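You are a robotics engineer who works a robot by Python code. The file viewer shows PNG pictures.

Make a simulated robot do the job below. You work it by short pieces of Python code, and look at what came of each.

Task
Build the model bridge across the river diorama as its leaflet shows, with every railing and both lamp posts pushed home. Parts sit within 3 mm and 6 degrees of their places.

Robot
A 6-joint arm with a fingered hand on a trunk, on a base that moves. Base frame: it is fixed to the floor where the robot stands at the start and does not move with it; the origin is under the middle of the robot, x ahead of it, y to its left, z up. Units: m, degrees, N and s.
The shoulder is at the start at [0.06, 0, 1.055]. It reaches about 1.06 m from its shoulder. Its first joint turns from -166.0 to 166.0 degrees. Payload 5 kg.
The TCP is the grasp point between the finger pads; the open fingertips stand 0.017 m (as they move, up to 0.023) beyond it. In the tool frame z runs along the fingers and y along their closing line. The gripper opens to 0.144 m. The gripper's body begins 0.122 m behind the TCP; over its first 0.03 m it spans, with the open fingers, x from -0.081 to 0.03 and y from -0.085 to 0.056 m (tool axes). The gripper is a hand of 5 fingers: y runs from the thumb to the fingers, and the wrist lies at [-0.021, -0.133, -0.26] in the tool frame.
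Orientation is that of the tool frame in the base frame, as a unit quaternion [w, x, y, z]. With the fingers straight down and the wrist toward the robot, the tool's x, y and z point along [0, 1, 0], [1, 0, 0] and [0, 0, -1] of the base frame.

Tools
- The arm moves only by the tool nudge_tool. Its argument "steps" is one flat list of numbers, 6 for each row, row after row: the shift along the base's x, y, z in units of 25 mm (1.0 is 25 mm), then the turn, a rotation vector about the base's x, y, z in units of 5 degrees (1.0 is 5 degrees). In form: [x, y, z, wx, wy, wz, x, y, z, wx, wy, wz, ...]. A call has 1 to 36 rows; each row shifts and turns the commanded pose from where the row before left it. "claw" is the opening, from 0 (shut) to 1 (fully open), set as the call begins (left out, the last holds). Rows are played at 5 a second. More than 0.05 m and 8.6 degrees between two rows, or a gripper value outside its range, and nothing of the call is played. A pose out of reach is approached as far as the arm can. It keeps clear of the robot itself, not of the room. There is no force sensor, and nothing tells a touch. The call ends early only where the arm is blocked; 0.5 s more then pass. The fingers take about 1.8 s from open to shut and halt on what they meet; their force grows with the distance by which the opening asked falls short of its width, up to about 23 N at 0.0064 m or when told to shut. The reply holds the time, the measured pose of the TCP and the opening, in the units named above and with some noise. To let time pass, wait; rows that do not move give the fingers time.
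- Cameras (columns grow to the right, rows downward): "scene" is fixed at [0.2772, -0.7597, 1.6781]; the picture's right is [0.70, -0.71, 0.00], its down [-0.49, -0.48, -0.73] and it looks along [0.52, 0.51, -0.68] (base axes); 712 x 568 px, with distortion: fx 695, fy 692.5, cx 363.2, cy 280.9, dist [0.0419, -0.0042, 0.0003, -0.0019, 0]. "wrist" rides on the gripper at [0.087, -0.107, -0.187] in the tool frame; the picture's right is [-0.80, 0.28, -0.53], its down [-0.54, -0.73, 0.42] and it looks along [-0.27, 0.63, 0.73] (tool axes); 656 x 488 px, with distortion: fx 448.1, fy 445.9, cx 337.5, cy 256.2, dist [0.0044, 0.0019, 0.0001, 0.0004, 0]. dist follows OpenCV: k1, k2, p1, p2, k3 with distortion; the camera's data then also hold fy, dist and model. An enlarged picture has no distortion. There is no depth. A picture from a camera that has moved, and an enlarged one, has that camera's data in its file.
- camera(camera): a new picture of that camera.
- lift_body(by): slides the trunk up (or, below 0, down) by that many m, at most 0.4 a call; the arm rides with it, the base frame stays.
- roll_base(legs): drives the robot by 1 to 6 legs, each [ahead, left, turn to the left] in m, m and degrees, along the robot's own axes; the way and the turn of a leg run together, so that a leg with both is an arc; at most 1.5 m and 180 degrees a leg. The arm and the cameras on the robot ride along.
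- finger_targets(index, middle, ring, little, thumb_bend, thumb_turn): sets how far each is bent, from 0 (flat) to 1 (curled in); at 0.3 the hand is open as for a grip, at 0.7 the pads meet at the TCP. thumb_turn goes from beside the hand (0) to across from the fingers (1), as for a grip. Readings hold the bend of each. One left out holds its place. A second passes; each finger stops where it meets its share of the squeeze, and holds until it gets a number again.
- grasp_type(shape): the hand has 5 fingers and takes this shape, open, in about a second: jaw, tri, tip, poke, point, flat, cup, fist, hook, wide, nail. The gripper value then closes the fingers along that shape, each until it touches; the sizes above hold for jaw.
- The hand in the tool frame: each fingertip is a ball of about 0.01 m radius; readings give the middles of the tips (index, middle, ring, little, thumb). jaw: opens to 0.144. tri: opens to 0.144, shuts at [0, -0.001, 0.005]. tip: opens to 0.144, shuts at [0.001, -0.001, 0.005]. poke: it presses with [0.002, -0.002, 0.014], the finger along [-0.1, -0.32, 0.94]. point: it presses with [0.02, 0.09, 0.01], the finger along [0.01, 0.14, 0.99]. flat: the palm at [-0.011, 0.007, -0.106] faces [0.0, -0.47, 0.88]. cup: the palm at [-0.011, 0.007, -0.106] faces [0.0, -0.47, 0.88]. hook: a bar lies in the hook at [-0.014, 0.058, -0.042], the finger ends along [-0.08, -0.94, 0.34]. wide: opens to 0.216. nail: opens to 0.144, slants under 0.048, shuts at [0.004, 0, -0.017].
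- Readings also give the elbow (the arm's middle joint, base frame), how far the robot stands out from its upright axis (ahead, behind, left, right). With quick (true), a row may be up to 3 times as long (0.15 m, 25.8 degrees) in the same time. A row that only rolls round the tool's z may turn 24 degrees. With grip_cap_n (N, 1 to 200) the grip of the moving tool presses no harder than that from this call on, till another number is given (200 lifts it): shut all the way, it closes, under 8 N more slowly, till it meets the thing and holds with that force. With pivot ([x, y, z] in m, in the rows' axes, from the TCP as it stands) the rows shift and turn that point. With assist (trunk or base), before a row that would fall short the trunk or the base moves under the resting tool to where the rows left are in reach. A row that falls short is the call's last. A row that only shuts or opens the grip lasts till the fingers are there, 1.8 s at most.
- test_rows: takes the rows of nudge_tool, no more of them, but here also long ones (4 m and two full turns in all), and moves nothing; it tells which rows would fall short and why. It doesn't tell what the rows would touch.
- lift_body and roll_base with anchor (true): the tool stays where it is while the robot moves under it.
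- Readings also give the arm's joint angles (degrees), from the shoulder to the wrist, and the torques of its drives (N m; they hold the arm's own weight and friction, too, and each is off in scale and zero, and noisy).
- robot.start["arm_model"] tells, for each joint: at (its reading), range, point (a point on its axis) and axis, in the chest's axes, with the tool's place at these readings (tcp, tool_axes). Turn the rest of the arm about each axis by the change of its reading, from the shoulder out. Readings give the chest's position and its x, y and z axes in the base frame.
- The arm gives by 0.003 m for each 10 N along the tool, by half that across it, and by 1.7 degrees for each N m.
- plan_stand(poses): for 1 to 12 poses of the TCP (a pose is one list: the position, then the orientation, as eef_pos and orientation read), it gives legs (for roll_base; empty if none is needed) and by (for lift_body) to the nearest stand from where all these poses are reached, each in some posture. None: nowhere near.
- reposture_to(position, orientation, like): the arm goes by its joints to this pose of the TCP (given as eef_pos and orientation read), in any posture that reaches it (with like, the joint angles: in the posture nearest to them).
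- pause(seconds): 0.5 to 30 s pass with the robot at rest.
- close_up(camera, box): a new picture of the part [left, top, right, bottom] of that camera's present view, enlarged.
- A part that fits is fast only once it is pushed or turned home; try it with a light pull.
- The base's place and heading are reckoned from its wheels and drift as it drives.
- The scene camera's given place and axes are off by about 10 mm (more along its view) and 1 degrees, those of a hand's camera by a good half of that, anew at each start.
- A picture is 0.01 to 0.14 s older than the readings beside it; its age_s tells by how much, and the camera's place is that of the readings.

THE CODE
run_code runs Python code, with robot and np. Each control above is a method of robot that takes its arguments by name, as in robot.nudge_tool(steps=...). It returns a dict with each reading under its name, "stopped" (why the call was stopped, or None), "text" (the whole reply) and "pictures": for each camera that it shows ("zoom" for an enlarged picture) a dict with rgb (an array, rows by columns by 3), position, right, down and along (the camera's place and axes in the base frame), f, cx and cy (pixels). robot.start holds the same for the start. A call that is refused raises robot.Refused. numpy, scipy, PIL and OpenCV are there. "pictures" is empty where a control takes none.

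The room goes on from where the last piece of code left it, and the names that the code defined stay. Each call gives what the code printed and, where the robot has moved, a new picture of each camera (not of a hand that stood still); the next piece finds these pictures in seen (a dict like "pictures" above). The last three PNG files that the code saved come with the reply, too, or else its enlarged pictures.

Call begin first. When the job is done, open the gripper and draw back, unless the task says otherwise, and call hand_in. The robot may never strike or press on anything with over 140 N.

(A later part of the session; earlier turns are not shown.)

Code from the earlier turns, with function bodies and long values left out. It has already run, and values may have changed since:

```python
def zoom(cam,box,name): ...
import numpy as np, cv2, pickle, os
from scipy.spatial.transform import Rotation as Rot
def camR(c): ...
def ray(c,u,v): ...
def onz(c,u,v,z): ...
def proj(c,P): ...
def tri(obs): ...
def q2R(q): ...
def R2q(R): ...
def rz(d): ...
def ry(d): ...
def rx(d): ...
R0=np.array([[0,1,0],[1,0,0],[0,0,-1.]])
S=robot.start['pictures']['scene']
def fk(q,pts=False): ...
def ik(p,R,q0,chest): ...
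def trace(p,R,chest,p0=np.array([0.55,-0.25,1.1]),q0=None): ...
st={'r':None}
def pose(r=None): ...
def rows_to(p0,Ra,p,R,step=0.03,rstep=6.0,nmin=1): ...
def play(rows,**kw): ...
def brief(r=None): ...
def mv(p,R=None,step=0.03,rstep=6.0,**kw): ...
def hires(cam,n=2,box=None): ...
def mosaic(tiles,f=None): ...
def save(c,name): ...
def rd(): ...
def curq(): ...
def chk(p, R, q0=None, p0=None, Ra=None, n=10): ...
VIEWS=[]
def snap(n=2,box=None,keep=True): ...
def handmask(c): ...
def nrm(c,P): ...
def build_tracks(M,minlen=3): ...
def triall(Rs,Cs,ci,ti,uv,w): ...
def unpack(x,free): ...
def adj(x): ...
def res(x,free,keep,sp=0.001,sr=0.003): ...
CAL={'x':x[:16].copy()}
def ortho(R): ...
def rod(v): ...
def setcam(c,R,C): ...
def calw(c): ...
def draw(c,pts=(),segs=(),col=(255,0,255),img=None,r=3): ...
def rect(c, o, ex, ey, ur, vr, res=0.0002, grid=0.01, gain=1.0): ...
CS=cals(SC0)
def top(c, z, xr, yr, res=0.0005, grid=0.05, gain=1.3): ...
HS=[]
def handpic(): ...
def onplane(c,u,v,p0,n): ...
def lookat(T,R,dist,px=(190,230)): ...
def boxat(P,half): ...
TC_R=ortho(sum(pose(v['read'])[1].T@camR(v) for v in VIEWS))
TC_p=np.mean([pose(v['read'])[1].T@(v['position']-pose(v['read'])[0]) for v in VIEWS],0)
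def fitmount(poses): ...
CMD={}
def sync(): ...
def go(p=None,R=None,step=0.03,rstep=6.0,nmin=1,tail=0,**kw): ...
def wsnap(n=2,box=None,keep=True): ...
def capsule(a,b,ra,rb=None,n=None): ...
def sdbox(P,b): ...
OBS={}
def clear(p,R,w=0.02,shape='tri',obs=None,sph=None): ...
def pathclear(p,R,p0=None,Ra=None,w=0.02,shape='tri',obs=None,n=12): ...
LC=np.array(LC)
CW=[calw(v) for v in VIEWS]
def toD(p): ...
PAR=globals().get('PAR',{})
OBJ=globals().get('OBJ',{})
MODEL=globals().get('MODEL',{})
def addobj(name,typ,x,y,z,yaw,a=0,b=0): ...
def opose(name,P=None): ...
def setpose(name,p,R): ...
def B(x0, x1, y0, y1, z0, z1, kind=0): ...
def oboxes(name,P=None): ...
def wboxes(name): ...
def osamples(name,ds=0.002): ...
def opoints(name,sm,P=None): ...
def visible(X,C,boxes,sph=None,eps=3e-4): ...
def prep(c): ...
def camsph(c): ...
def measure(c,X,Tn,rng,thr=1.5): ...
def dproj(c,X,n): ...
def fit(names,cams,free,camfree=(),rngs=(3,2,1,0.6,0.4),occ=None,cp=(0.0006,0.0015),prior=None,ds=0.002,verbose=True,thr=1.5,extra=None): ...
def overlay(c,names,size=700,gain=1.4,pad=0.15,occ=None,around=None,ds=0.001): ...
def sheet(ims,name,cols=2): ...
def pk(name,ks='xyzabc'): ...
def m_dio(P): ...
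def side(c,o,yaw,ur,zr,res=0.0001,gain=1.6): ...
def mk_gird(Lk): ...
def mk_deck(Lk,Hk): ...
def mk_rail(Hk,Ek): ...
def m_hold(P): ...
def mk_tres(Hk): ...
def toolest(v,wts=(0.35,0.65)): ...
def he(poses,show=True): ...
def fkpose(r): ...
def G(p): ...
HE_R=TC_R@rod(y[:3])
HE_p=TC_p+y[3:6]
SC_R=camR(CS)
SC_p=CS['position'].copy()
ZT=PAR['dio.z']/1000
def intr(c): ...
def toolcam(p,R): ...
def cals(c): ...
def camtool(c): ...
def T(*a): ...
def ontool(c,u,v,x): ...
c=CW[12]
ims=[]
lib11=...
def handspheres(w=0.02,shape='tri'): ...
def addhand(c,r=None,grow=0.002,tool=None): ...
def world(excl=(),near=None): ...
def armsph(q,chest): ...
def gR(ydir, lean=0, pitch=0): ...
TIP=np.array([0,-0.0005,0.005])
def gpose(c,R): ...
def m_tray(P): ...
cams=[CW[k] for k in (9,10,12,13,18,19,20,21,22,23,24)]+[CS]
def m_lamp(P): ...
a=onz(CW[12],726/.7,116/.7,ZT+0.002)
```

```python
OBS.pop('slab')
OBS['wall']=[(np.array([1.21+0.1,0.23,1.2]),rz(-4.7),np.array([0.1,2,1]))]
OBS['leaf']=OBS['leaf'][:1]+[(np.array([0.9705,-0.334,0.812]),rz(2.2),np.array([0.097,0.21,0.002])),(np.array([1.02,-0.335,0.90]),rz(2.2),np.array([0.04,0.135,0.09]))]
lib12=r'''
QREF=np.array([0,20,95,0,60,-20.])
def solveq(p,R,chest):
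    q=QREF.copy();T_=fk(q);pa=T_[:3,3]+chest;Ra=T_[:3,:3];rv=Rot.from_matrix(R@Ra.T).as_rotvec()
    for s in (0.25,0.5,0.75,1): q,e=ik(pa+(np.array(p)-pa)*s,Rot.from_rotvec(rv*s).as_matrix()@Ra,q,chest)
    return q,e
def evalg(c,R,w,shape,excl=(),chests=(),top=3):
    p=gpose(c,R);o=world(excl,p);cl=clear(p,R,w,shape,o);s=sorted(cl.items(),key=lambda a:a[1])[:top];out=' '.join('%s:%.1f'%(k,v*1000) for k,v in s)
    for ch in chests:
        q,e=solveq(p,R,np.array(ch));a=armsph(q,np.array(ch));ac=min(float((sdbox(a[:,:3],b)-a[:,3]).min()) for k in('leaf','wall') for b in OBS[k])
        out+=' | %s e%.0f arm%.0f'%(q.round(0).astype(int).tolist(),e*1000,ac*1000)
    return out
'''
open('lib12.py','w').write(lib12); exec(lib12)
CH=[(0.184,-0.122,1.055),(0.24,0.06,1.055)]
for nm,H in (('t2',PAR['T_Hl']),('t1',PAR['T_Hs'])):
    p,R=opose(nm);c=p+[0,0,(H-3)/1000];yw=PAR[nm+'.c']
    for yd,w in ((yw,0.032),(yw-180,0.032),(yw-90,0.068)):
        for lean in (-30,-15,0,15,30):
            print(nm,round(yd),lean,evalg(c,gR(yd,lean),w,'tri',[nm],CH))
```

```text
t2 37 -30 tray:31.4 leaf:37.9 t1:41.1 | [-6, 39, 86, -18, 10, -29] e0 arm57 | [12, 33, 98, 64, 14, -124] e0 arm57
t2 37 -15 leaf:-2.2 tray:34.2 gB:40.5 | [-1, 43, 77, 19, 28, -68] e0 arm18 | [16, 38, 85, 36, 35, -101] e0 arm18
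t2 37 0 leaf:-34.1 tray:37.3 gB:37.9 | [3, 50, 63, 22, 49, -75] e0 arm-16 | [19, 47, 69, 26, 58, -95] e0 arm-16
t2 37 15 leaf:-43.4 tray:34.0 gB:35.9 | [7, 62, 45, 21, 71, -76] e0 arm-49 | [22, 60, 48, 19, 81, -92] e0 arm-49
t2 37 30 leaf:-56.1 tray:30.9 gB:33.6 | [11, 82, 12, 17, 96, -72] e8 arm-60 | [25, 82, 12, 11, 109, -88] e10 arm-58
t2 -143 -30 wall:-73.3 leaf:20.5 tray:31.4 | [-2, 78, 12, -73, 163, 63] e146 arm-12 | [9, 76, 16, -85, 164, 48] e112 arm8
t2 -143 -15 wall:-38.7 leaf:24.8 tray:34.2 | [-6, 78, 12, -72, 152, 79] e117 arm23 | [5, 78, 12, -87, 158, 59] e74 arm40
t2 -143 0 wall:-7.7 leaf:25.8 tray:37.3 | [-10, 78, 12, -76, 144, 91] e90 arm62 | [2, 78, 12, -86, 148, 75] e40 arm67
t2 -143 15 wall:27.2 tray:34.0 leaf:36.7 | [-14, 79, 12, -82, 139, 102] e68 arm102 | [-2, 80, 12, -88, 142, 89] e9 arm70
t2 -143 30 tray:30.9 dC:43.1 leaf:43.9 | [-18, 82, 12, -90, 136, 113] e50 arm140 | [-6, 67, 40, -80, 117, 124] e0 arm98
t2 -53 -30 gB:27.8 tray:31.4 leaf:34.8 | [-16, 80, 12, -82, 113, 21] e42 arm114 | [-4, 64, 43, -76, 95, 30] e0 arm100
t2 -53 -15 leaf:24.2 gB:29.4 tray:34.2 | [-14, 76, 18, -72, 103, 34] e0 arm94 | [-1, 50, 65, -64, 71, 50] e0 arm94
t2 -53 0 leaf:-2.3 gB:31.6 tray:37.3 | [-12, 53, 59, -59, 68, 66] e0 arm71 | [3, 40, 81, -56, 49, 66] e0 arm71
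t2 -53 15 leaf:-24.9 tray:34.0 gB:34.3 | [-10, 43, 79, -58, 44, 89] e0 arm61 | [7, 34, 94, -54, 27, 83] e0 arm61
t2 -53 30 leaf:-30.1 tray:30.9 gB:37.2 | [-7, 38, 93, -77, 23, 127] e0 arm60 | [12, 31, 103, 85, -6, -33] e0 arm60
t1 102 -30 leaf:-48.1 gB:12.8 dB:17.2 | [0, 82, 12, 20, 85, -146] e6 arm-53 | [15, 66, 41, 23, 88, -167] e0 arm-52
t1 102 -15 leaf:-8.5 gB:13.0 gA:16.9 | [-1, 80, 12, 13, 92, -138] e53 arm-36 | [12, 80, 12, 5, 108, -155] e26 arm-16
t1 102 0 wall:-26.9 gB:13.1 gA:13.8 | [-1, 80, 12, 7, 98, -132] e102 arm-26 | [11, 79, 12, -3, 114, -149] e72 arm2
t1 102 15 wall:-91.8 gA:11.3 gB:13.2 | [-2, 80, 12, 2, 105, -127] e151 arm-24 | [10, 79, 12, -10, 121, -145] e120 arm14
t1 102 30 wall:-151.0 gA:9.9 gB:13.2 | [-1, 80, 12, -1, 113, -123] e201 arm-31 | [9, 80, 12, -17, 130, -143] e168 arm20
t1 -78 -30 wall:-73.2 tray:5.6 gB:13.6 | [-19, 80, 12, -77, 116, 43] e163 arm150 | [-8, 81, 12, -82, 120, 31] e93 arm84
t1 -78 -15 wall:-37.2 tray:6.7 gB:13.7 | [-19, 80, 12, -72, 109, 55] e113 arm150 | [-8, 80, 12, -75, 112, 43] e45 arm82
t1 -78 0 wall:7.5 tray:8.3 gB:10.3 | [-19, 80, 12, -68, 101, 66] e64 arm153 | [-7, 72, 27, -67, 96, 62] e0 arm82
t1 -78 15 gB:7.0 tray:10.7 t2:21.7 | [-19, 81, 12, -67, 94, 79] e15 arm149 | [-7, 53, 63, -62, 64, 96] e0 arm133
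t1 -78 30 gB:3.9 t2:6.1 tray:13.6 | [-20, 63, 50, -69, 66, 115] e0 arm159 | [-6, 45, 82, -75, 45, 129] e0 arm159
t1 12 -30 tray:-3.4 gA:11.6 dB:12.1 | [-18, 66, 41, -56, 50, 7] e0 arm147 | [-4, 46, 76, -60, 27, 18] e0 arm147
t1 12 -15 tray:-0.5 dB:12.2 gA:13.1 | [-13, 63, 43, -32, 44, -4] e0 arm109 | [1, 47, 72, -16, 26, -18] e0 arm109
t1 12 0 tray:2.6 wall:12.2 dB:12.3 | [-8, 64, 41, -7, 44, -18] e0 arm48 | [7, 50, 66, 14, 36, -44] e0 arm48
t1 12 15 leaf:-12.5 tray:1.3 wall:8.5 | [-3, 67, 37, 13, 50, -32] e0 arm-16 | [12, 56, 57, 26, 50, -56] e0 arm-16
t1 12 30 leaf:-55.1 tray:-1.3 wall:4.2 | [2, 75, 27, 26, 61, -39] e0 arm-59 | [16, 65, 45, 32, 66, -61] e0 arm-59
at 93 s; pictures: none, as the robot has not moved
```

```python
lib13=r'''
OFF=globals().get('OFF',{'R':np.eye(3),'t':np.zeros(3)})
HELD=globals().get('HELD',{})
def r2w(p,R): return OFF['R']@p+OFF['t'],OFF['R']@R
def w2r(p,R): return OFF['R'].T@(np.array(p)-OFF['t']),OFF['R'].T@R
def cmd(): return r2w(CMD['p'],CMD['R'])
def wpose(r=None): return r2w(*pose(r))
def chestw(): return OFF['R']@np.array(st['r']['chest position'])+OFF['t']
def carry():
    for n,(pr,Rr) in HELD.items():
        p,R=cmd();setpose(n,p+R@pr,R@Rr)
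def gow(p=None,R=None,**kw):
    p0,Ra=cmd();r=go(*w2r(p0 if p is None else p,Ra if R is None else R),**kw);carry();return r
def up(dz,**kw): return gow(cmd()[0]+[0,0,dz],**kw)
def claw(w,cap=None,wait=0):
    kw={} if cap is None else {'grip_cap_n':cap}
    r=play([[0]*6]*(1+wait),claw=float(np.clip(w/0.144,0,1)),**kw);return r
def shape(s):
    r=robot.grasp_type(shape=s);st['r']=r;return r
def tips(r=None):
    r=r or st['r'];return (np.array(r['fingertips'])[[0,1,4]]*1000).round(1).tolist()
def route(pts,w=None,excl=(),n=10,show=True):
    # checks a list of (p,R) from the commanded pose: clearance of hand, held part and arm; reach
    r=st['r'];w=r['grip_width'] if w is None else w;sh='tri' if r['shape'] in('tri','jaw') else 'tip'
    sph=handspheres(w,sh);o=world(list(excl)+list(HELD));p0,Ra=cmd();q=curq();worst=9;emax=0
    hs=None
    for nm,(pr,Rr) in HELD.items():
        X=opoints(nm,osamples(nm,0.008)) if OBJ[nm]!='lamp' else opose(nm)[0]+np.array([[0,0,0.0],[0,0,.03]]);pp,RR=opose(nm);hs=((X-pp)@RR)@Rr.T+pr
    ch=np.array(r['chest position']);C=np.array(r['chest axes']).T
    for p,R in pts:
        rv=Rot.from_matrix(R@Ra.T).as_rotvec();cl={};js=0;e2=0
        for s in np.linspace(0,1,n+1)[1:]:
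            pp=p0+(np.array(p)-p0)*s;RR=Rot.from_rotvec(rv*s).as_matrix()@Ra
            oo={k:v for k,v in o.items() if k in('leaf','wall','dio','tray') or (np.linalg.norm(opose(k)[0]-pp)<0.25 and pp[2]<1.02)}
            for k,v in clear(pp,RR,obs=oo,sph=sph).items(): cl[k]=min(cl.get(k,9),v)
            if hs is not None:
                X=pp+hs@RR.T
                for k,bs in oo.items(): cl['part-'+k]=min(cl.get('part-'+k,9),min(sdbox(X,b).min() for b in bs))
            pr_,Rr_=w2r(pp,RR);qn,e=ik(C.T@(pr_-ch),C.T@Rr_,q,np.zeros(3));js=max(js,np.abs(qn-q).max());q=qn;e2=max(e2,e)
            a=armsph(q,np.zeros(3));A=(a[:,:3]@C.T+ch)@OFF['R'].T+OFF['t'];cl['arm']=min(cl.get('arm',9),min(float((sdbox(A,b)-a[:,3]).min()) for k in('leaf','wall') for b in OBS[k]))
        s=sorted(cl.items(),key=lambda a:a[1])[:3];worst=min(worst,s[0][1]);emax=max(emax,e2)
        if show: print(np.round(p,3),q.round(0).astype(int).tolist(),'e%.1f js%.0f'%(e2*1000,js),' '.join('%s:%.1f'%(k,v*1000) for k,v in s))
        p0,Ra=np.array(p),R
    return worst,emax
def run(pts,minc=0.01,**kw):
    wv,e=route(pts)
    assert wv>minc and e<0.001,'route not clear'
    for p,R in pts: gow(p,R,**kw)
def tiles(cam,box,zoomf):
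    Wd,Hh=(656,488) if cam=='wrist' else (712,568)
    l,t,r,b=[float(a) for a in box];l=max(0,l);t=max(0,t);r=min(Wd,r);b=min(Hh,b);tw=Wd/zoomf;th=Hh/zoomf
    nx=int(max(1,np.ceil((r-l-4)/(tw-4)-0.05)));ny=int(max(1,np.ceil((b-t-4)/(th-4)-0.05)))
    xs=np.linspace(l,r-tw,nx) if nx>1 else [np.clip((l+r-tw)/2,0,Wd-tw)];ys=np.linspace(t,b-th,ny) if ny>1 else [np.clip((t+b-th)/2,0,Hh-th)]
    ts=[dict(robot.close_up(camera=cam,box=[int(x),int(y),int(x)+int(tw),int(y)+int(th)])['pictures']['zoom']) for y in ys for x in xs]
    if len(ts)==1: return ts[0]
    full=robot.camera(camera=cam)['pictures'][cam];ref=cv2.GaussianBlur(full['rgb'].astype(np.float32),(0,0),1.5);gs=[]
    for z in ts:
        h,w=z['rgb'].shape[:2];U,V=np.meshgrid(np.arange(10,w,20),np.arange(10,h,20));P=z['position']+np.c_[((U-z['cx'])/z['f']).ravel(),((V-z['cy'])/z['f']).ravel(),np.ones(U.size)]@camR(z).T
        q=proj(setcam(full,camR(z),z['position']),P).astype(np.float32);a=cv2.remap(ref,q[:,:1],q[:,1:],cv2.INTER_LINEAR,borderMode=cv2.BORDER_REPLICATE)[:,0];bb=cv2.GaussianBlur(z['rgb'].astype(np.float32),(0,0),5)[V,U].reshape(-1,3)
        m=(a.max(1)<215)&(a.min(1)>25);gs.append(np.median(a[m]/np.maximum(bb[m],1),0) if m.sum()>20 else np.ones(3))
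    gm=np.median(gs,0)
    for z,g in zip(ts,gs): z['rgb']=(z['rgb']*(g/gm)).clip(0,255).astype(np.uint8)
    return mosaic(ts)
def bbox(c,pts,m=10):
    u=proj(c,pts);return [*(u.min(0)-m),*(u.max(0)+m)]
def corners(names):
    return np.array([c+R@(h*s) for n in names for c,R,h in wboxes(n) for s in [(a,b,d) for a in(-1,1) for b in(-1,1) for d in(-1,1)]])
def wlook(pts=None,zoomf=3,m=15,box=None):
    r=rd()
    if box is None:
        box=bbox(toolcam(*wpose()),pts,m);box[2]=min(box[2],450)
    z=tiles('wrist',box,zoomf);z['read']=r
    tp=r2w(*toolest(z,(.5,.5)));c=intr(z);c=setcam(c,tp[1]@HE_R,tp[0]+tp[1]@HE_p);c['tool0']=tp
    addhand(c,r,tool=tp);return c
def slook(pts,zoomf=6,m=6):
    z=cals(tiles('scene',bbox(cals(S),pts,m),zoomf));r=st['r'];addhand(z,r,tool=wpose())
    a=armsph(curq(),np.zeros(3));a[:,:3]=(a[:,:3]@np.array(r['chest axes'])+r['chest position'])@OFF['R'].T+OFF['t'];z['sph']=np.vstack([z['sph'],a]);return z
def dioP(u,v,z,yaw=0):
    p,R=opose('dio');return p+R@np.array([u,v,z])/1000,R@rz(yaw)
def indio(n):
    p,R=opose(n);pd,Rd=opose('dio');c,b,a=Rot.from_matrix(Rd.T@R).as_euler('ZYX',degrees=True);return (Rd.T@(p-pd)*1000).round(2),np.round([a,b,c],2)
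def hold(n,tool=None):
    p,R=tool or cmd();pp,RR=opose(n);HELD.clear();HELD[n]=(R.T@(pp-p),R.T@RR)
def toolfor(n,p,R):
    pr,Rr=HELD[n];Rt=R@Rr.T;return np.array(p)-Rt@pr,Rt
def dump(): pickle.dump(dict(PAR=PAR,OBJ=OBJ,OFF=OFF,HELD=HELD,CMD=CMD,HE=(HE_R,HE_p,SC_R,SC_p,TC_R,TC_p),CAL=CAL,OBS=OBS),open('state.pkl','wb'))
'''
open('lib13.py','w').write(lib13); exec(lib13);dump()
for u_ in (-62,62):
  p,R=dioP(u_,0,58)
  for yd in (77.6,-102.4):
    for lean in (-25,0,25):
        print(u_,yd,lean,evalg(p,gR(yd,lean),0.024,'tip',[],CH))
```

```text
-62 77.6 -25 dio:30.8 tray:47.5 gE:133.1 | [45, 19, 111, 24, 72, -172] e43 arm301 | [58, 34, 87, 10, 85, -172] e83 arm281
-62 77.6 0 dio:30.7 tray:47.5 gE:115.3 | [43, 32, 92, 4, 94, -161] e0 arm247 | [56, 47, 67, -11, 111, -172] e20 arm242
-62 77.6 25 dio:30.8 tray:47.5 gE:77.5 | [38, 50, 67, -19, 124, -154] e0 arm160 | [51, 62, 44, -38, 141, -172] e31 arm172
-62 -102.4 -25 dio:30.8 tray:47.5 leaf:76.5 | [15, 32, 94, -67, 95, 67] e0 arm151 | [34, 36, 89, -71, 84, 58] e0 arm151
-62 -102.4 0 dio:30.7 tray:47.5 gE:133.4 | [16, 16, 117, -65, 65, 100] e0 arm243 | [38, 20, 111, -65, 51, 88] e0 arm243
-62 -102.4 25 dio:30.8 tray:47.5 gE:133.8 | [17, 5, 138, -88, 42, 149] e0 arm301 | [45, 12, 129, -99, 22, 147] e0 arm301
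62 77.6 -25 dio:17.8 tray:47.5 gE:124.2 | [34, 12, 123, 37, 62, -172] e18 arm285 | [50, 22, 105, 18, 76, -172] e60 arm265
62 77.6 0 dio:17.8 tray:47.5 gE:115.0 | [31, 25, 104, 14, 82, -151] e0 arm220 | [49, 35, 87, -1, 99, -167] e0 arm220
62 77.6 25 dio:17.8 tray:47.5 gE:78.6 | [28, 43, 80, -7, 111, -141] e0 arm133 | [43, 53, 61, -27, 131, -162] e0 arm133
62 -102.4 -25 dio:17.9 tray:47.5 leaf:49.4 | [3, 33, 93, -65, 103, 71] e0 arm124 | [22, 31, 96, -69, 89, 65] e0 arm124
62 -102.4 0 dio:17.8 tray:47.5 gE:124.0 | [0, 17, 116, -62, 75, 105] e0 arm216 | [24, 15, 119, -66, 59, 97] e0 arm216
62 -102.4 25 dio:17.9 tray:47.5 gE:123.8 | [-3, 7, 136, -80, 55, 150] e0 arm274 | [28, 5, 138, -93, 34, 149] e0 arm274
at 93 s; pictures: none, as the robot has not moved
```

```python
shape('tip');claw(0.034)
nm='t2';p,R=opose(nm);c=p+[0,0,(PAR['T_Hl']-2.8)/1000];Rg_=gR(PAR[nm+'.c'],-25);pg=gpose(c,Rg_)
pts=[(np.array([0.85,0.0,1.0]),gR(10,-10)),(pg+[-0.04,0.03,0.07],Rg_),(pg+[0,0,0.025],Rg_)]
run(pts,0.005);brief();print(tips())
W1=wlook(corners([nm]),4)
p0=opose(nm)[0].copy()
sv=dict(PAR);i_=fit([nm,'gB','tray','t1','dB'],[W1],[],[0],rngs=(1.5,1,0.6,0.4))
tp=camtool(W1);print('tool seen - cmd',(tp[0]-cmd()[0])*1000,np.degrees(cv2.Rodrigues(tp[1]@cmd()[1].T)[0].ravel()),'read-cmd',(W1['tool0'][0]-cmd()[0])*1000)
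save(overlay(W1,[nm],900,pad=0.5),'a.png')
```

```text
[0.85 0.   1.  ] [-15, 10, 105, -31, 35, 8] e0.0 js5 leaf:116.7 r2:140.7 r5:142.4
[ 0.984 -0.034  0.933] [-8, 29, 90, -6, 20, -42] e0.0 js7 leaf:54.6 t2:56.3 dC:98.7
[ 1.024 -0.064  0.888] [-5, 38, 83, 3, 18, -52] e0.0 js1 t2:16.1 leaf:27.9 arm:54.4
t 100.9 pos [1.0228, -0.0631, 0.8889] q [0.194, 0.439, 0.872, -0.097] w 0.0351 J [-4.9, 37.6, 0.0, 83.2, 2.5, 18.0, -51.1] stop None
[[1.0, 26.1, 5.1], [-13.2, -4.2, -67.1], [-0.5, -28.3, 4.3]]
n 359 median mm 0.052 inl 0.87 
tool seen - cmd [-0.911   0.1801  1.1129] [-0.0466  0.0043 -0.1689] read-cmd [-1.5595  0.0693  1.2301]
at 101 s; pictures: scene, wrist, a.png
```

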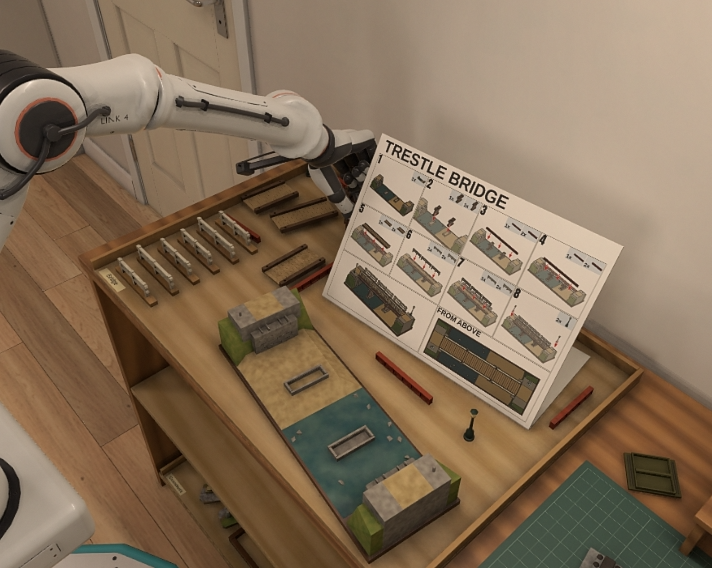

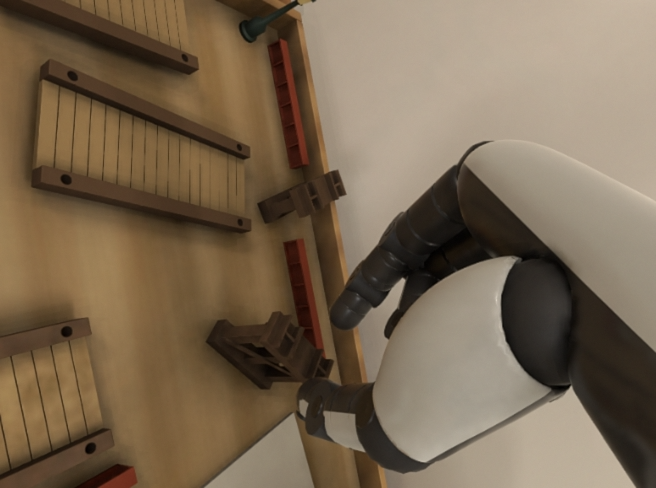

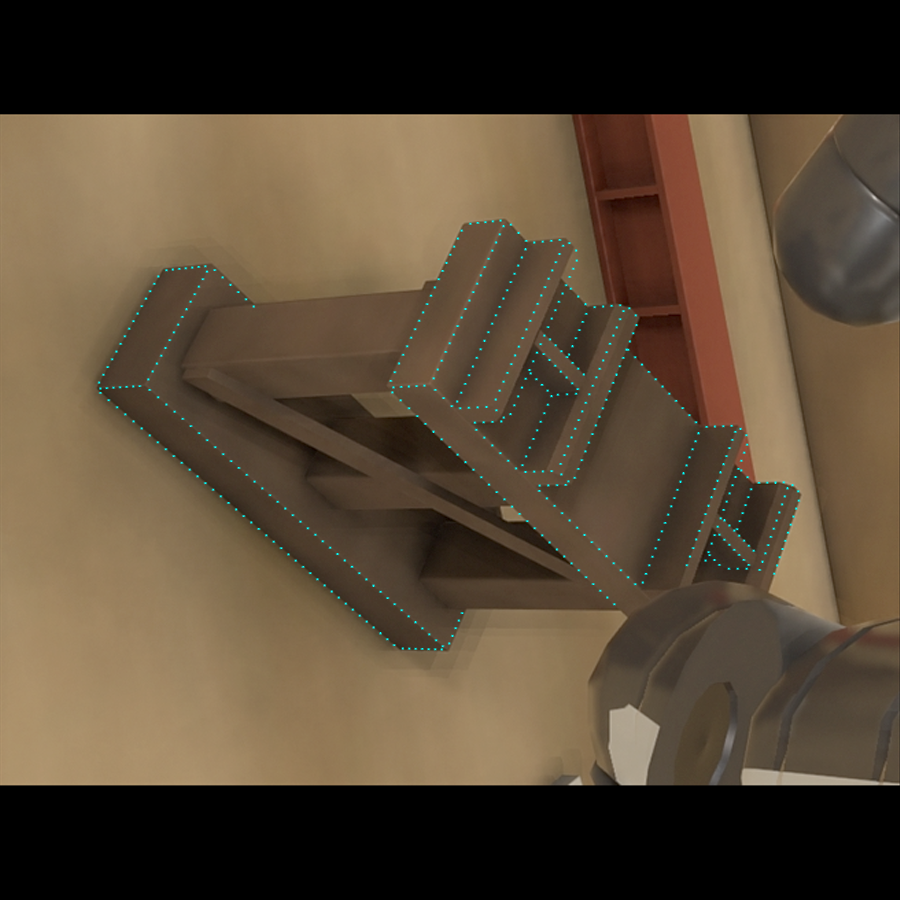

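```python
lib14=r'''
def locate(refs,pts=None,zoomf=4,rngs=(1.5,1,0.6,0.4),box=None):
    c=wlook(corners(refs[:1]) if pts is None else pts,zoomf,box=box);i_=fit(refs,[c],[],[0],rngs=rngs,verbose=False);tp=camtool(c)
    d=tp[0]-cmd()[0];print('loc n%d med%.2f inl%.2f seen-cmd'%(i_['n'],i_['med'],i_['inl']),(d*1000).round(2),np.degrees(cv2.Rodrigues(tp[1]@cmd()[1].T)[0].ravel()).round(2),'read-cmd',((c['tool0'][0]-cmd()[0])*1000).round(2))
    return c,d
'''
open('lib14.py','w').write(lib14); exec(lib14)
d=tp[0]-cmd()[0]
gow(pg-d,step=0.008)
W1,d2=locate([nm,'gB','tray']);print((camtool(W1)[0]-pg)*1000)
r=claw(0,cap=8,wait=3);rd();brief();print(tips())
W2=wlook(corners([nm]),4);fit([nm,'gB','tray'],[W2],pk(nm),[0],rngs=(2,1,0.6,0.4))
sheet([overlay(W1,[nm],700,pad=0.5),overlay(W2,[nm],700,pad=0.5)],'a.png')
```

```text
loc n278 med0.05 inl0.89 seen-cmd [-1.   -0.28  1.58] [-0.03 -0.02 -0.18] read-cmd [-1.51 -0.28  1.06]
[-0.0867 -0.4594  0.4688]
t 105.5 pos [1.0234, -0.0637, 0.8617] q [0.194, 0.439, 0.872, -0.097] w 0.0168 J [-4.8, 39.7, 0.0, 83.8, 4.8, 15.0, -51.9] stop None
[[1.0, 15.8, 5.9], [-11.9, -2.9, -83.2], [0.1, -20.2, 4.0]]
n 249 median mm 0.045 inl 0.84 t2.x=1023.20(0.59) t2.y=-66.99(0.74) t2.z=810.06(0.49) t2.a=-0.13(0.15) t2.b=1.52(0.15) t2.c=37.55(0.17)
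at 106 s; pictures: scene, wrist, a.png
```

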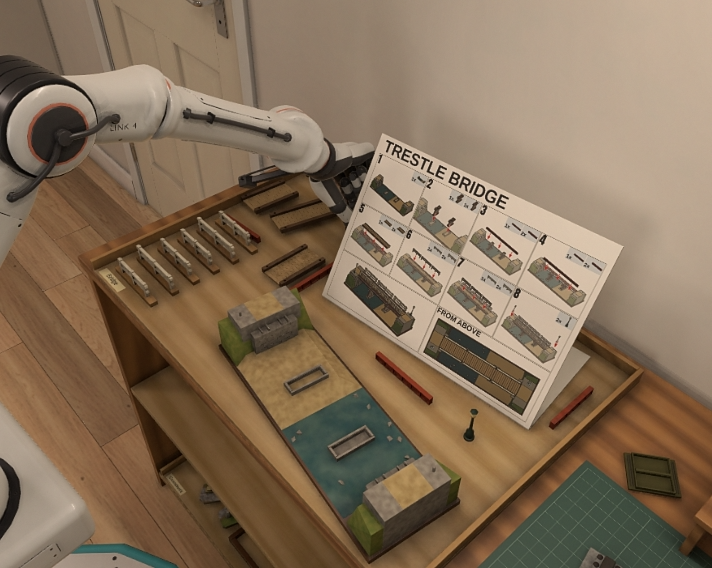

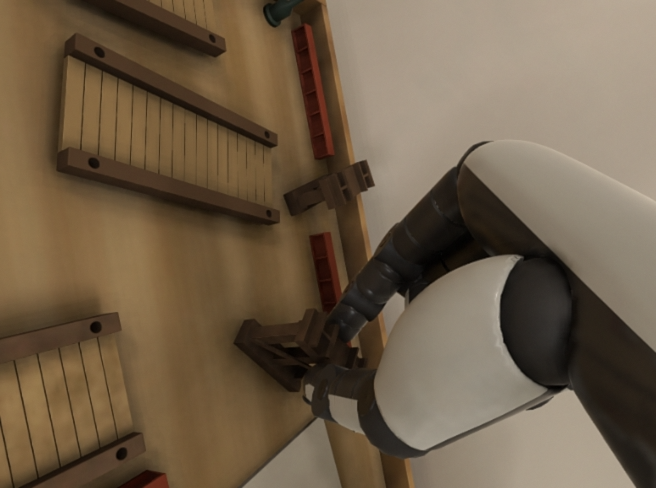

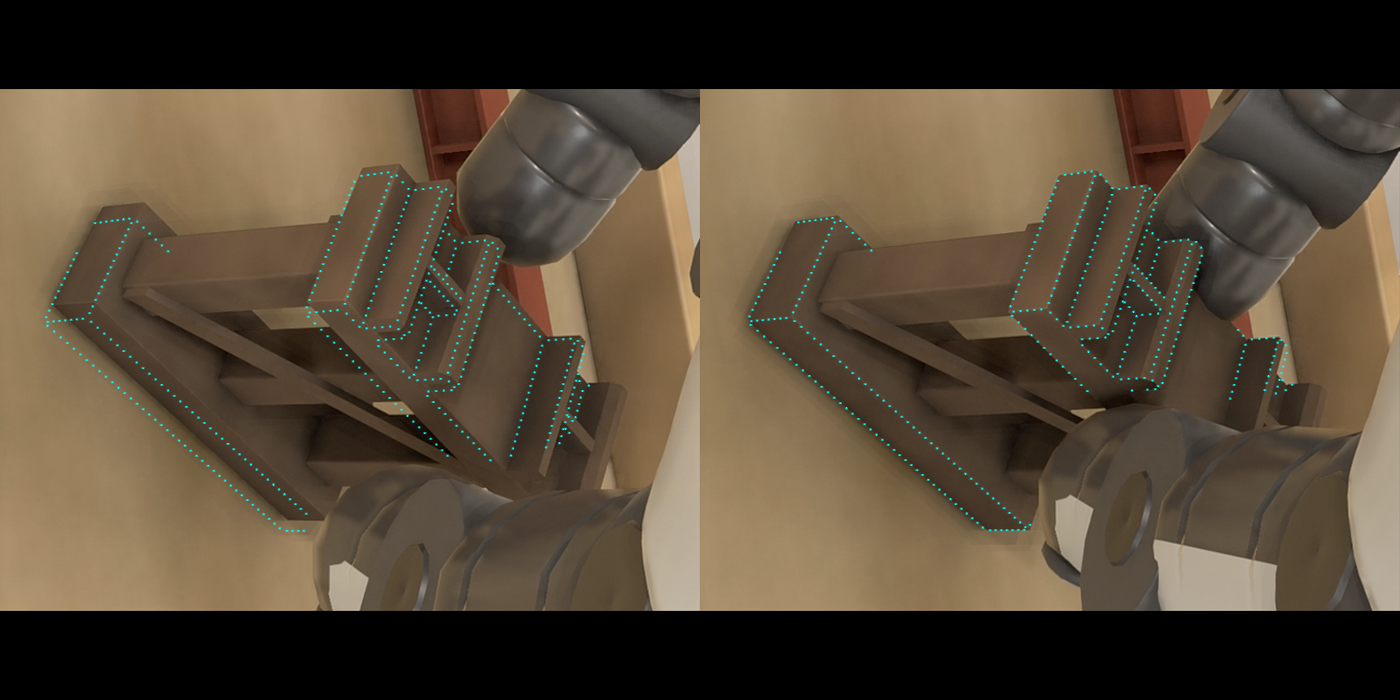

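```python
hold(nm,camtool(W2))
gow(cmd()[0]+[-0.003,0.003,0.03],step=0.008)
gow(cmd()[0]+[-0.04,0.03,0.05],step=0.02)
W3=wlook(corners([nm]),4);fit([nm],[W3],pk(nm),[],rngs=(2,1,0.6,0.4));old=HELD[nm];hold(nm,camtool(W3));print((HELD[nm][0]-old[0])*1000,np.degrees(cv2.Rodrigues(HELD[nm][1]@old[1].T)[0].ravel()))
carry()
zs0=PAR['D_sz0']-PAR['D_sd0'];print(zs0)
tg=dioP(-PAR['D_su'],0,zs0,180);pt,Rt=toolfor(nm,*tg);print(pt,np.degrees(np.arctan2(Rt[1,1],Rt[0,1])))
pts=[(np.array([0.85,-0.03,1.0]),gR(0,-25)),(np.array([0.72,-0.25,1.02]),gR(-50,-25)),(pt+[0,0,0.12],Rt),(pt+[0,0,0.025],Rt)]
route(pts)
save(overlay(W3,[nm],700,pad=0.5),'a.png')
```

```text
n 228 median mm 0.049 inl 0.89 t2.x=982.47(0.32) t2.y=-32.99(0.15) t2.z=888.46(0.34) t2.a=-0.06(0.15) t2.b=0.07(0.13) t2.c=36.43(0.15)
[0.4344 1.2525 0.3462] [-0.7583  0.0983  1.7642]
10.400396870196872
[ 0.6807 -0.382   0.8735] -102.06753463931112
[ 0.85 -0.03  1.  ] [-21, 13, 103, -63, 52, 30] e0.0 js13 leaf:56.6 part-leaf:62.4 part-dC:70.2
[ 0.72 -0.25  1.02] [-4, 5, 110, -70, 80, 43] e0.0 js3 part-dio:63.8 part-leaf:97.7 dio:104.8
[ 0.681 -0.382  0.993] [15, 24, 89, -73, 109, 52] e0.0 js3 part-dio:103.7 dio:119.6 part-tray:130.4
[ 0.681 -0.382  0.898] [15, 30, 94, -68, 97, 64] e0.0 js1 part-dio:17.2 part-tray:35.4 dio:55.0
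at 109 s; pictures: scene, wrist, a.png
```

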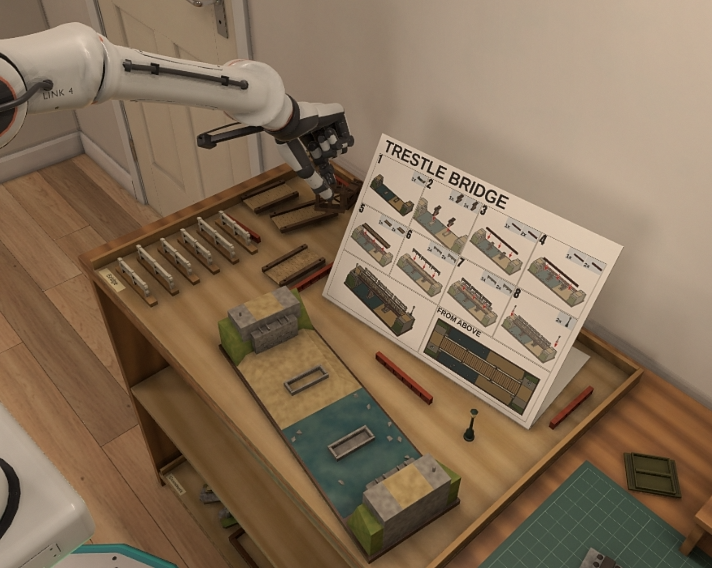

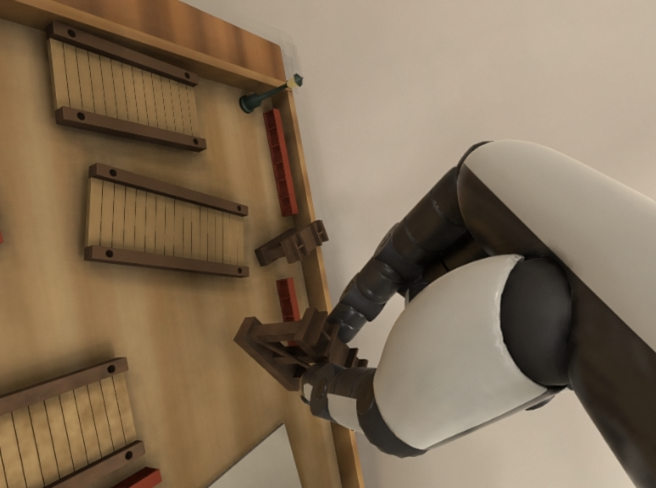

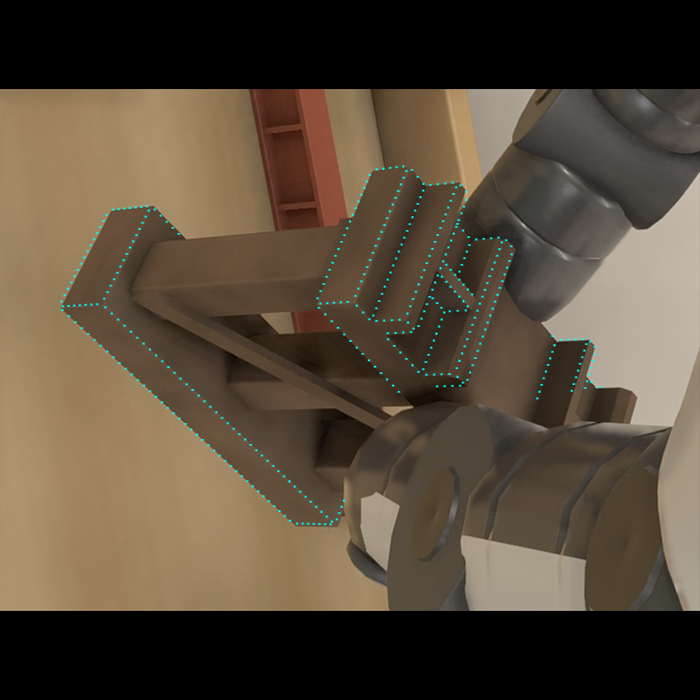

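```python
lib15=r'''
LAST={}
def seeheld(nm,refs=('dio',),extra=None,scene=True,zoomf=3.5,rngs=(2,1.2,0.7,0.4,0.3),pic='a.png',free='xyzabc',show=None):
    pts=corners([nm]);pts=pts if extra is None else np.vstack([pts,extra])
    w=wlook(pts,zoomf);cams=[w]
    if nm in HELD:
        pr,Rr=HELD[nm];tp=w['tool0'];setpose(nm,tp[0]+tp[1]@pr,tp[1]@Rr)
    if scene:
        s=slook(pts);cams.append(s)
    refs=list(refs);fit(refs,cams,[],range(len(cams)),rngs=(1.5,0.8),verbose=False,occ=list(OBJ)) if refs else None
    if nm in HELD:
        tp=camtool(w);setpose(nm,tp[0]+tp[1]@pr,tp[1]@Rr)
    i_=fit([nm]+refs,cams,pk(nm,free),range(len(cams)) if refs else [],rngs=rngs,verbose=False)
    if nm in HELD:
        old=HELD[nm];hold(nm,camtool(w));slip=((HELD[nm][0]-old[0])*1000).round(2),np.degrees(cv2.Rodrigues(HELD[nm][1]@old[1].T)[0].ravel()).round(2)
    else: slip=''
    LAST.update(cams=cams,tool=camtool(w),part=opose(nm),info=i_)
    print(nm,'in dio',*indio(nm),'| med%.2f'%i_['med'],{k:v for k,v in i_['cams'].items() if k[1]==nm},'sd',np.round(list(i_['sd'].values()),2).tolist(),'| slip',*slip,'| tool-cmd',((camtool(w)[0]-cmd()[0])*1000).round(1),'w',st['r']['grip_width'])
    if pic: sheet([overlay(c,[nm]+list(show if show is not None else refs),800,pad=0.12,around=pts) for c in cams],pic)
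    return cams
def aim(nm,p,R,gain=1.0,**kw):
    # moves the commanded pose by what separates the part, as last seen, from (p,R)
    pp,RR=LAST['part'];dR=R@RR.T;tp=LAST['tool'];pc,Rc=cmd()
    pn=np.array(p)+dR@(tp[0]-pp);r=gow(pc+(pn-tp[0])*gain,Rot.from_rotvec(gain*Rot.from_matrix(dR).as_rotvec()).as_matrix()@Rc,**kw)
    return r
'''
open('lib15.py','w').write(lib15); exec(lib15)
run(pts,step=0.025)
sock=np.array([dioP(-62+a,b,14)[0] for a in(-14,14) for b in(-34,34)])
seeheld(nm,extra=sock);
```

```text
[ 0.85 -0.03  1.  ] [-21, 13, 103, -63, 52, 30] e0.0 js13 leaf:56.6 part-leaf:62.4 part-dC:70.2
[ 0.72 -0.25  1.02] [-4, 5, 110, -70, 80, 43] e0.0 js3 part-dio:63.8 part-leaf:97.7 dio:104.8
[ 0.681 -0.382  0.993] [15, 24, 89, -73, 109, 52] e0.0 js3 part-dio:103.7 dio:119.6 part-tray:130.4
[ 0.681 -0.382  0.898] [15, 30, 94, -68, 97, 64] e0.0 js1 part-dio:17.2 part-tray:35.4 dio:55.0
t2 in dio [-60.43   0.7   38.36] [  -0.29    1.55 -179.81] | med0.05 {(0, 't2'): (224, 245), (1, 't2'): (154, 182)} sd [0.12, 0.07, 0.1, 0.11, 0.11, 0.13] | slip [ 0.19 -1.52 -0.88] [ 1.17  0.08 -1.12] | tool-cmd [-0.9  0.3  2.2] w 0.0173
at 118 s; pictures: scene, wrist, a.png
```

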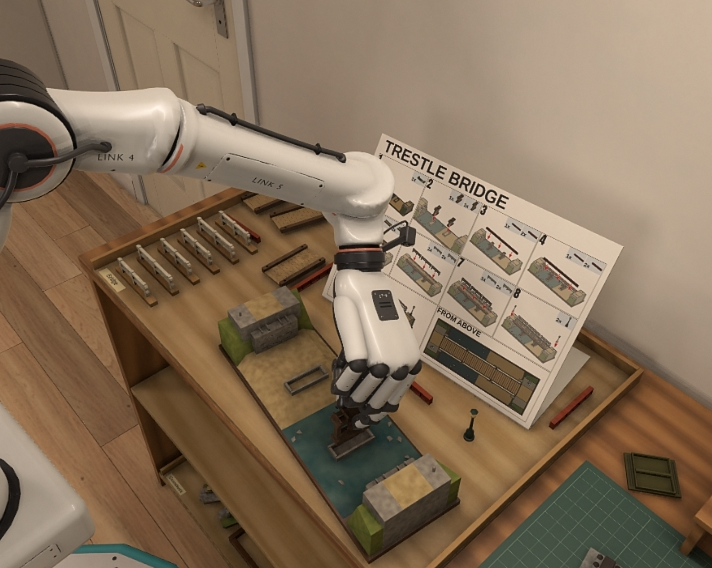

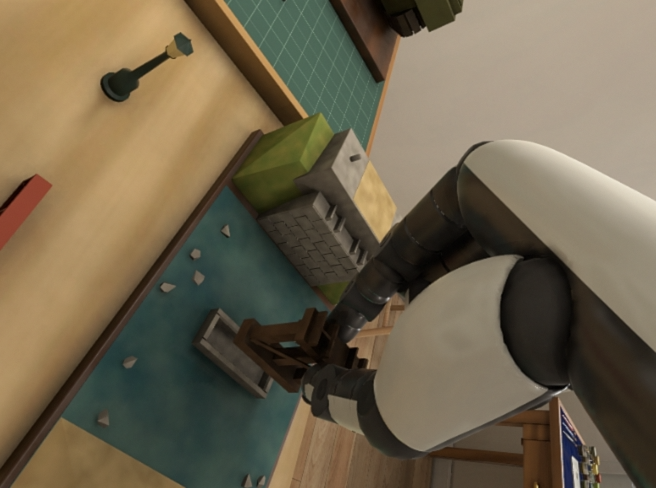

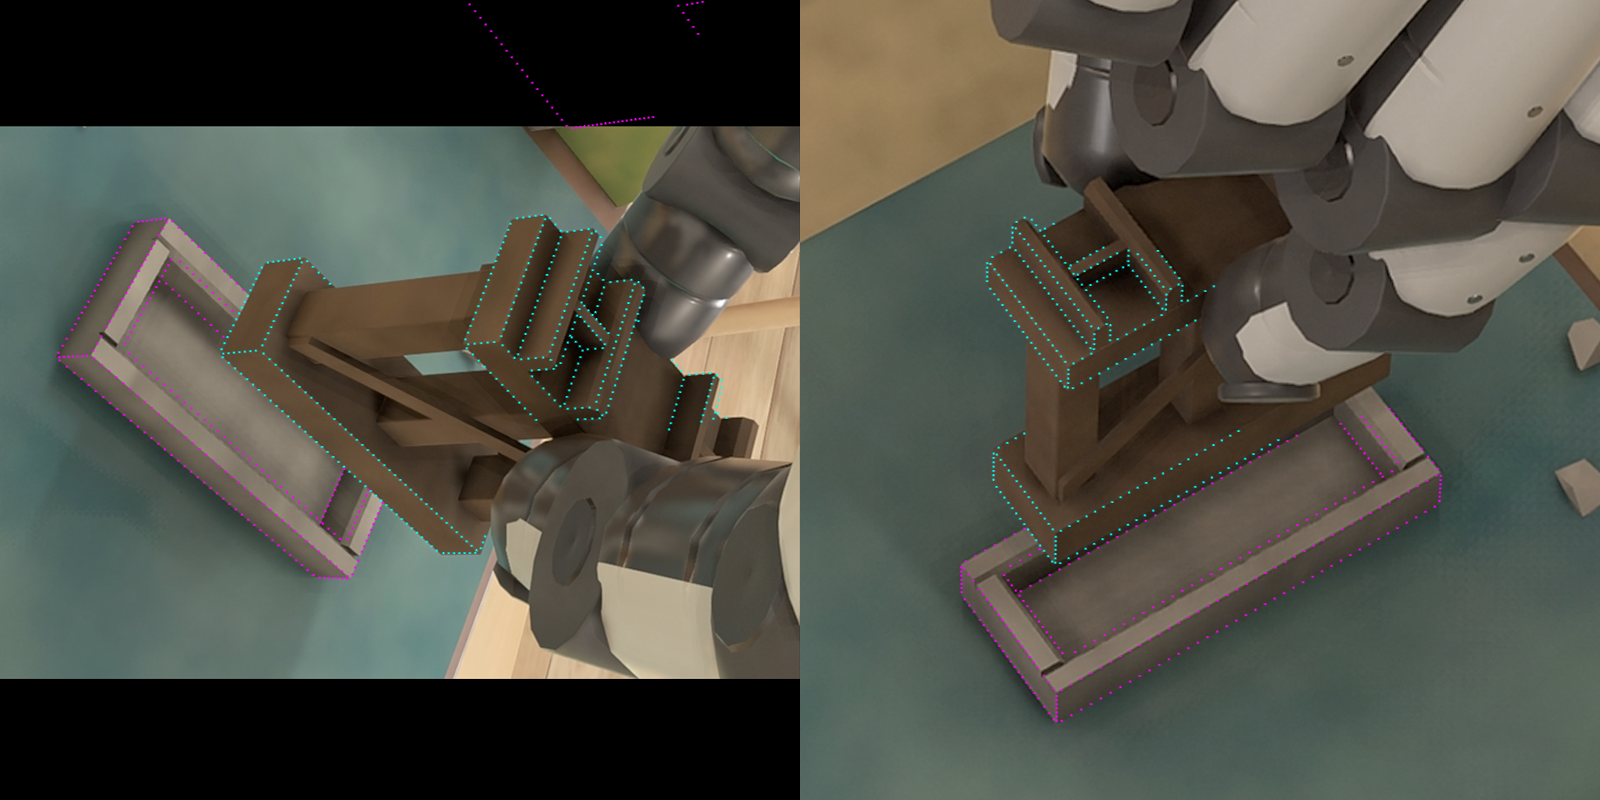

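```python
su=PAR['D_su']
aim(nm,*dioP(-su,0,21,180),step=0.006);seeheld(nm,extra=sock)
aim(nm,*dioP(-su,0,19.5,180),step=0.006);seeheld(nm,extra=sock);
```

```text
t2 in dio [-61.78   0.55  20.34] [   0.01    0.27 -179.85] | med0.06 {(0, 't2'): (225, 245), (1, 't2'): (111, 181)} sd [0.16, 0.09, 0.12, 0.14, 0.11, 0.15] | slip [-0.13  0.2   0.43] [ 0.07  0.05 -0.06] | tool-cmd [-1.   0.7  1.9] w 0.0173
t2 in dio [-61.73  -0.03  18.78] [   0.09   -0.34 -179.93] | med0.06 {(0, 't2'): (220, 245), (1, 't2'): (119, 186)} sd [0.16, 0.07, 0.1, 0.14, 0.11, 0.14] | slip [-0.1   0.    0.15] [ 0.08 -0.04  0.05] | tool-cmd [-0.8  1.3  1.3] w 0.0173
at 120 s; pictures: scene, wrist, a.png
```

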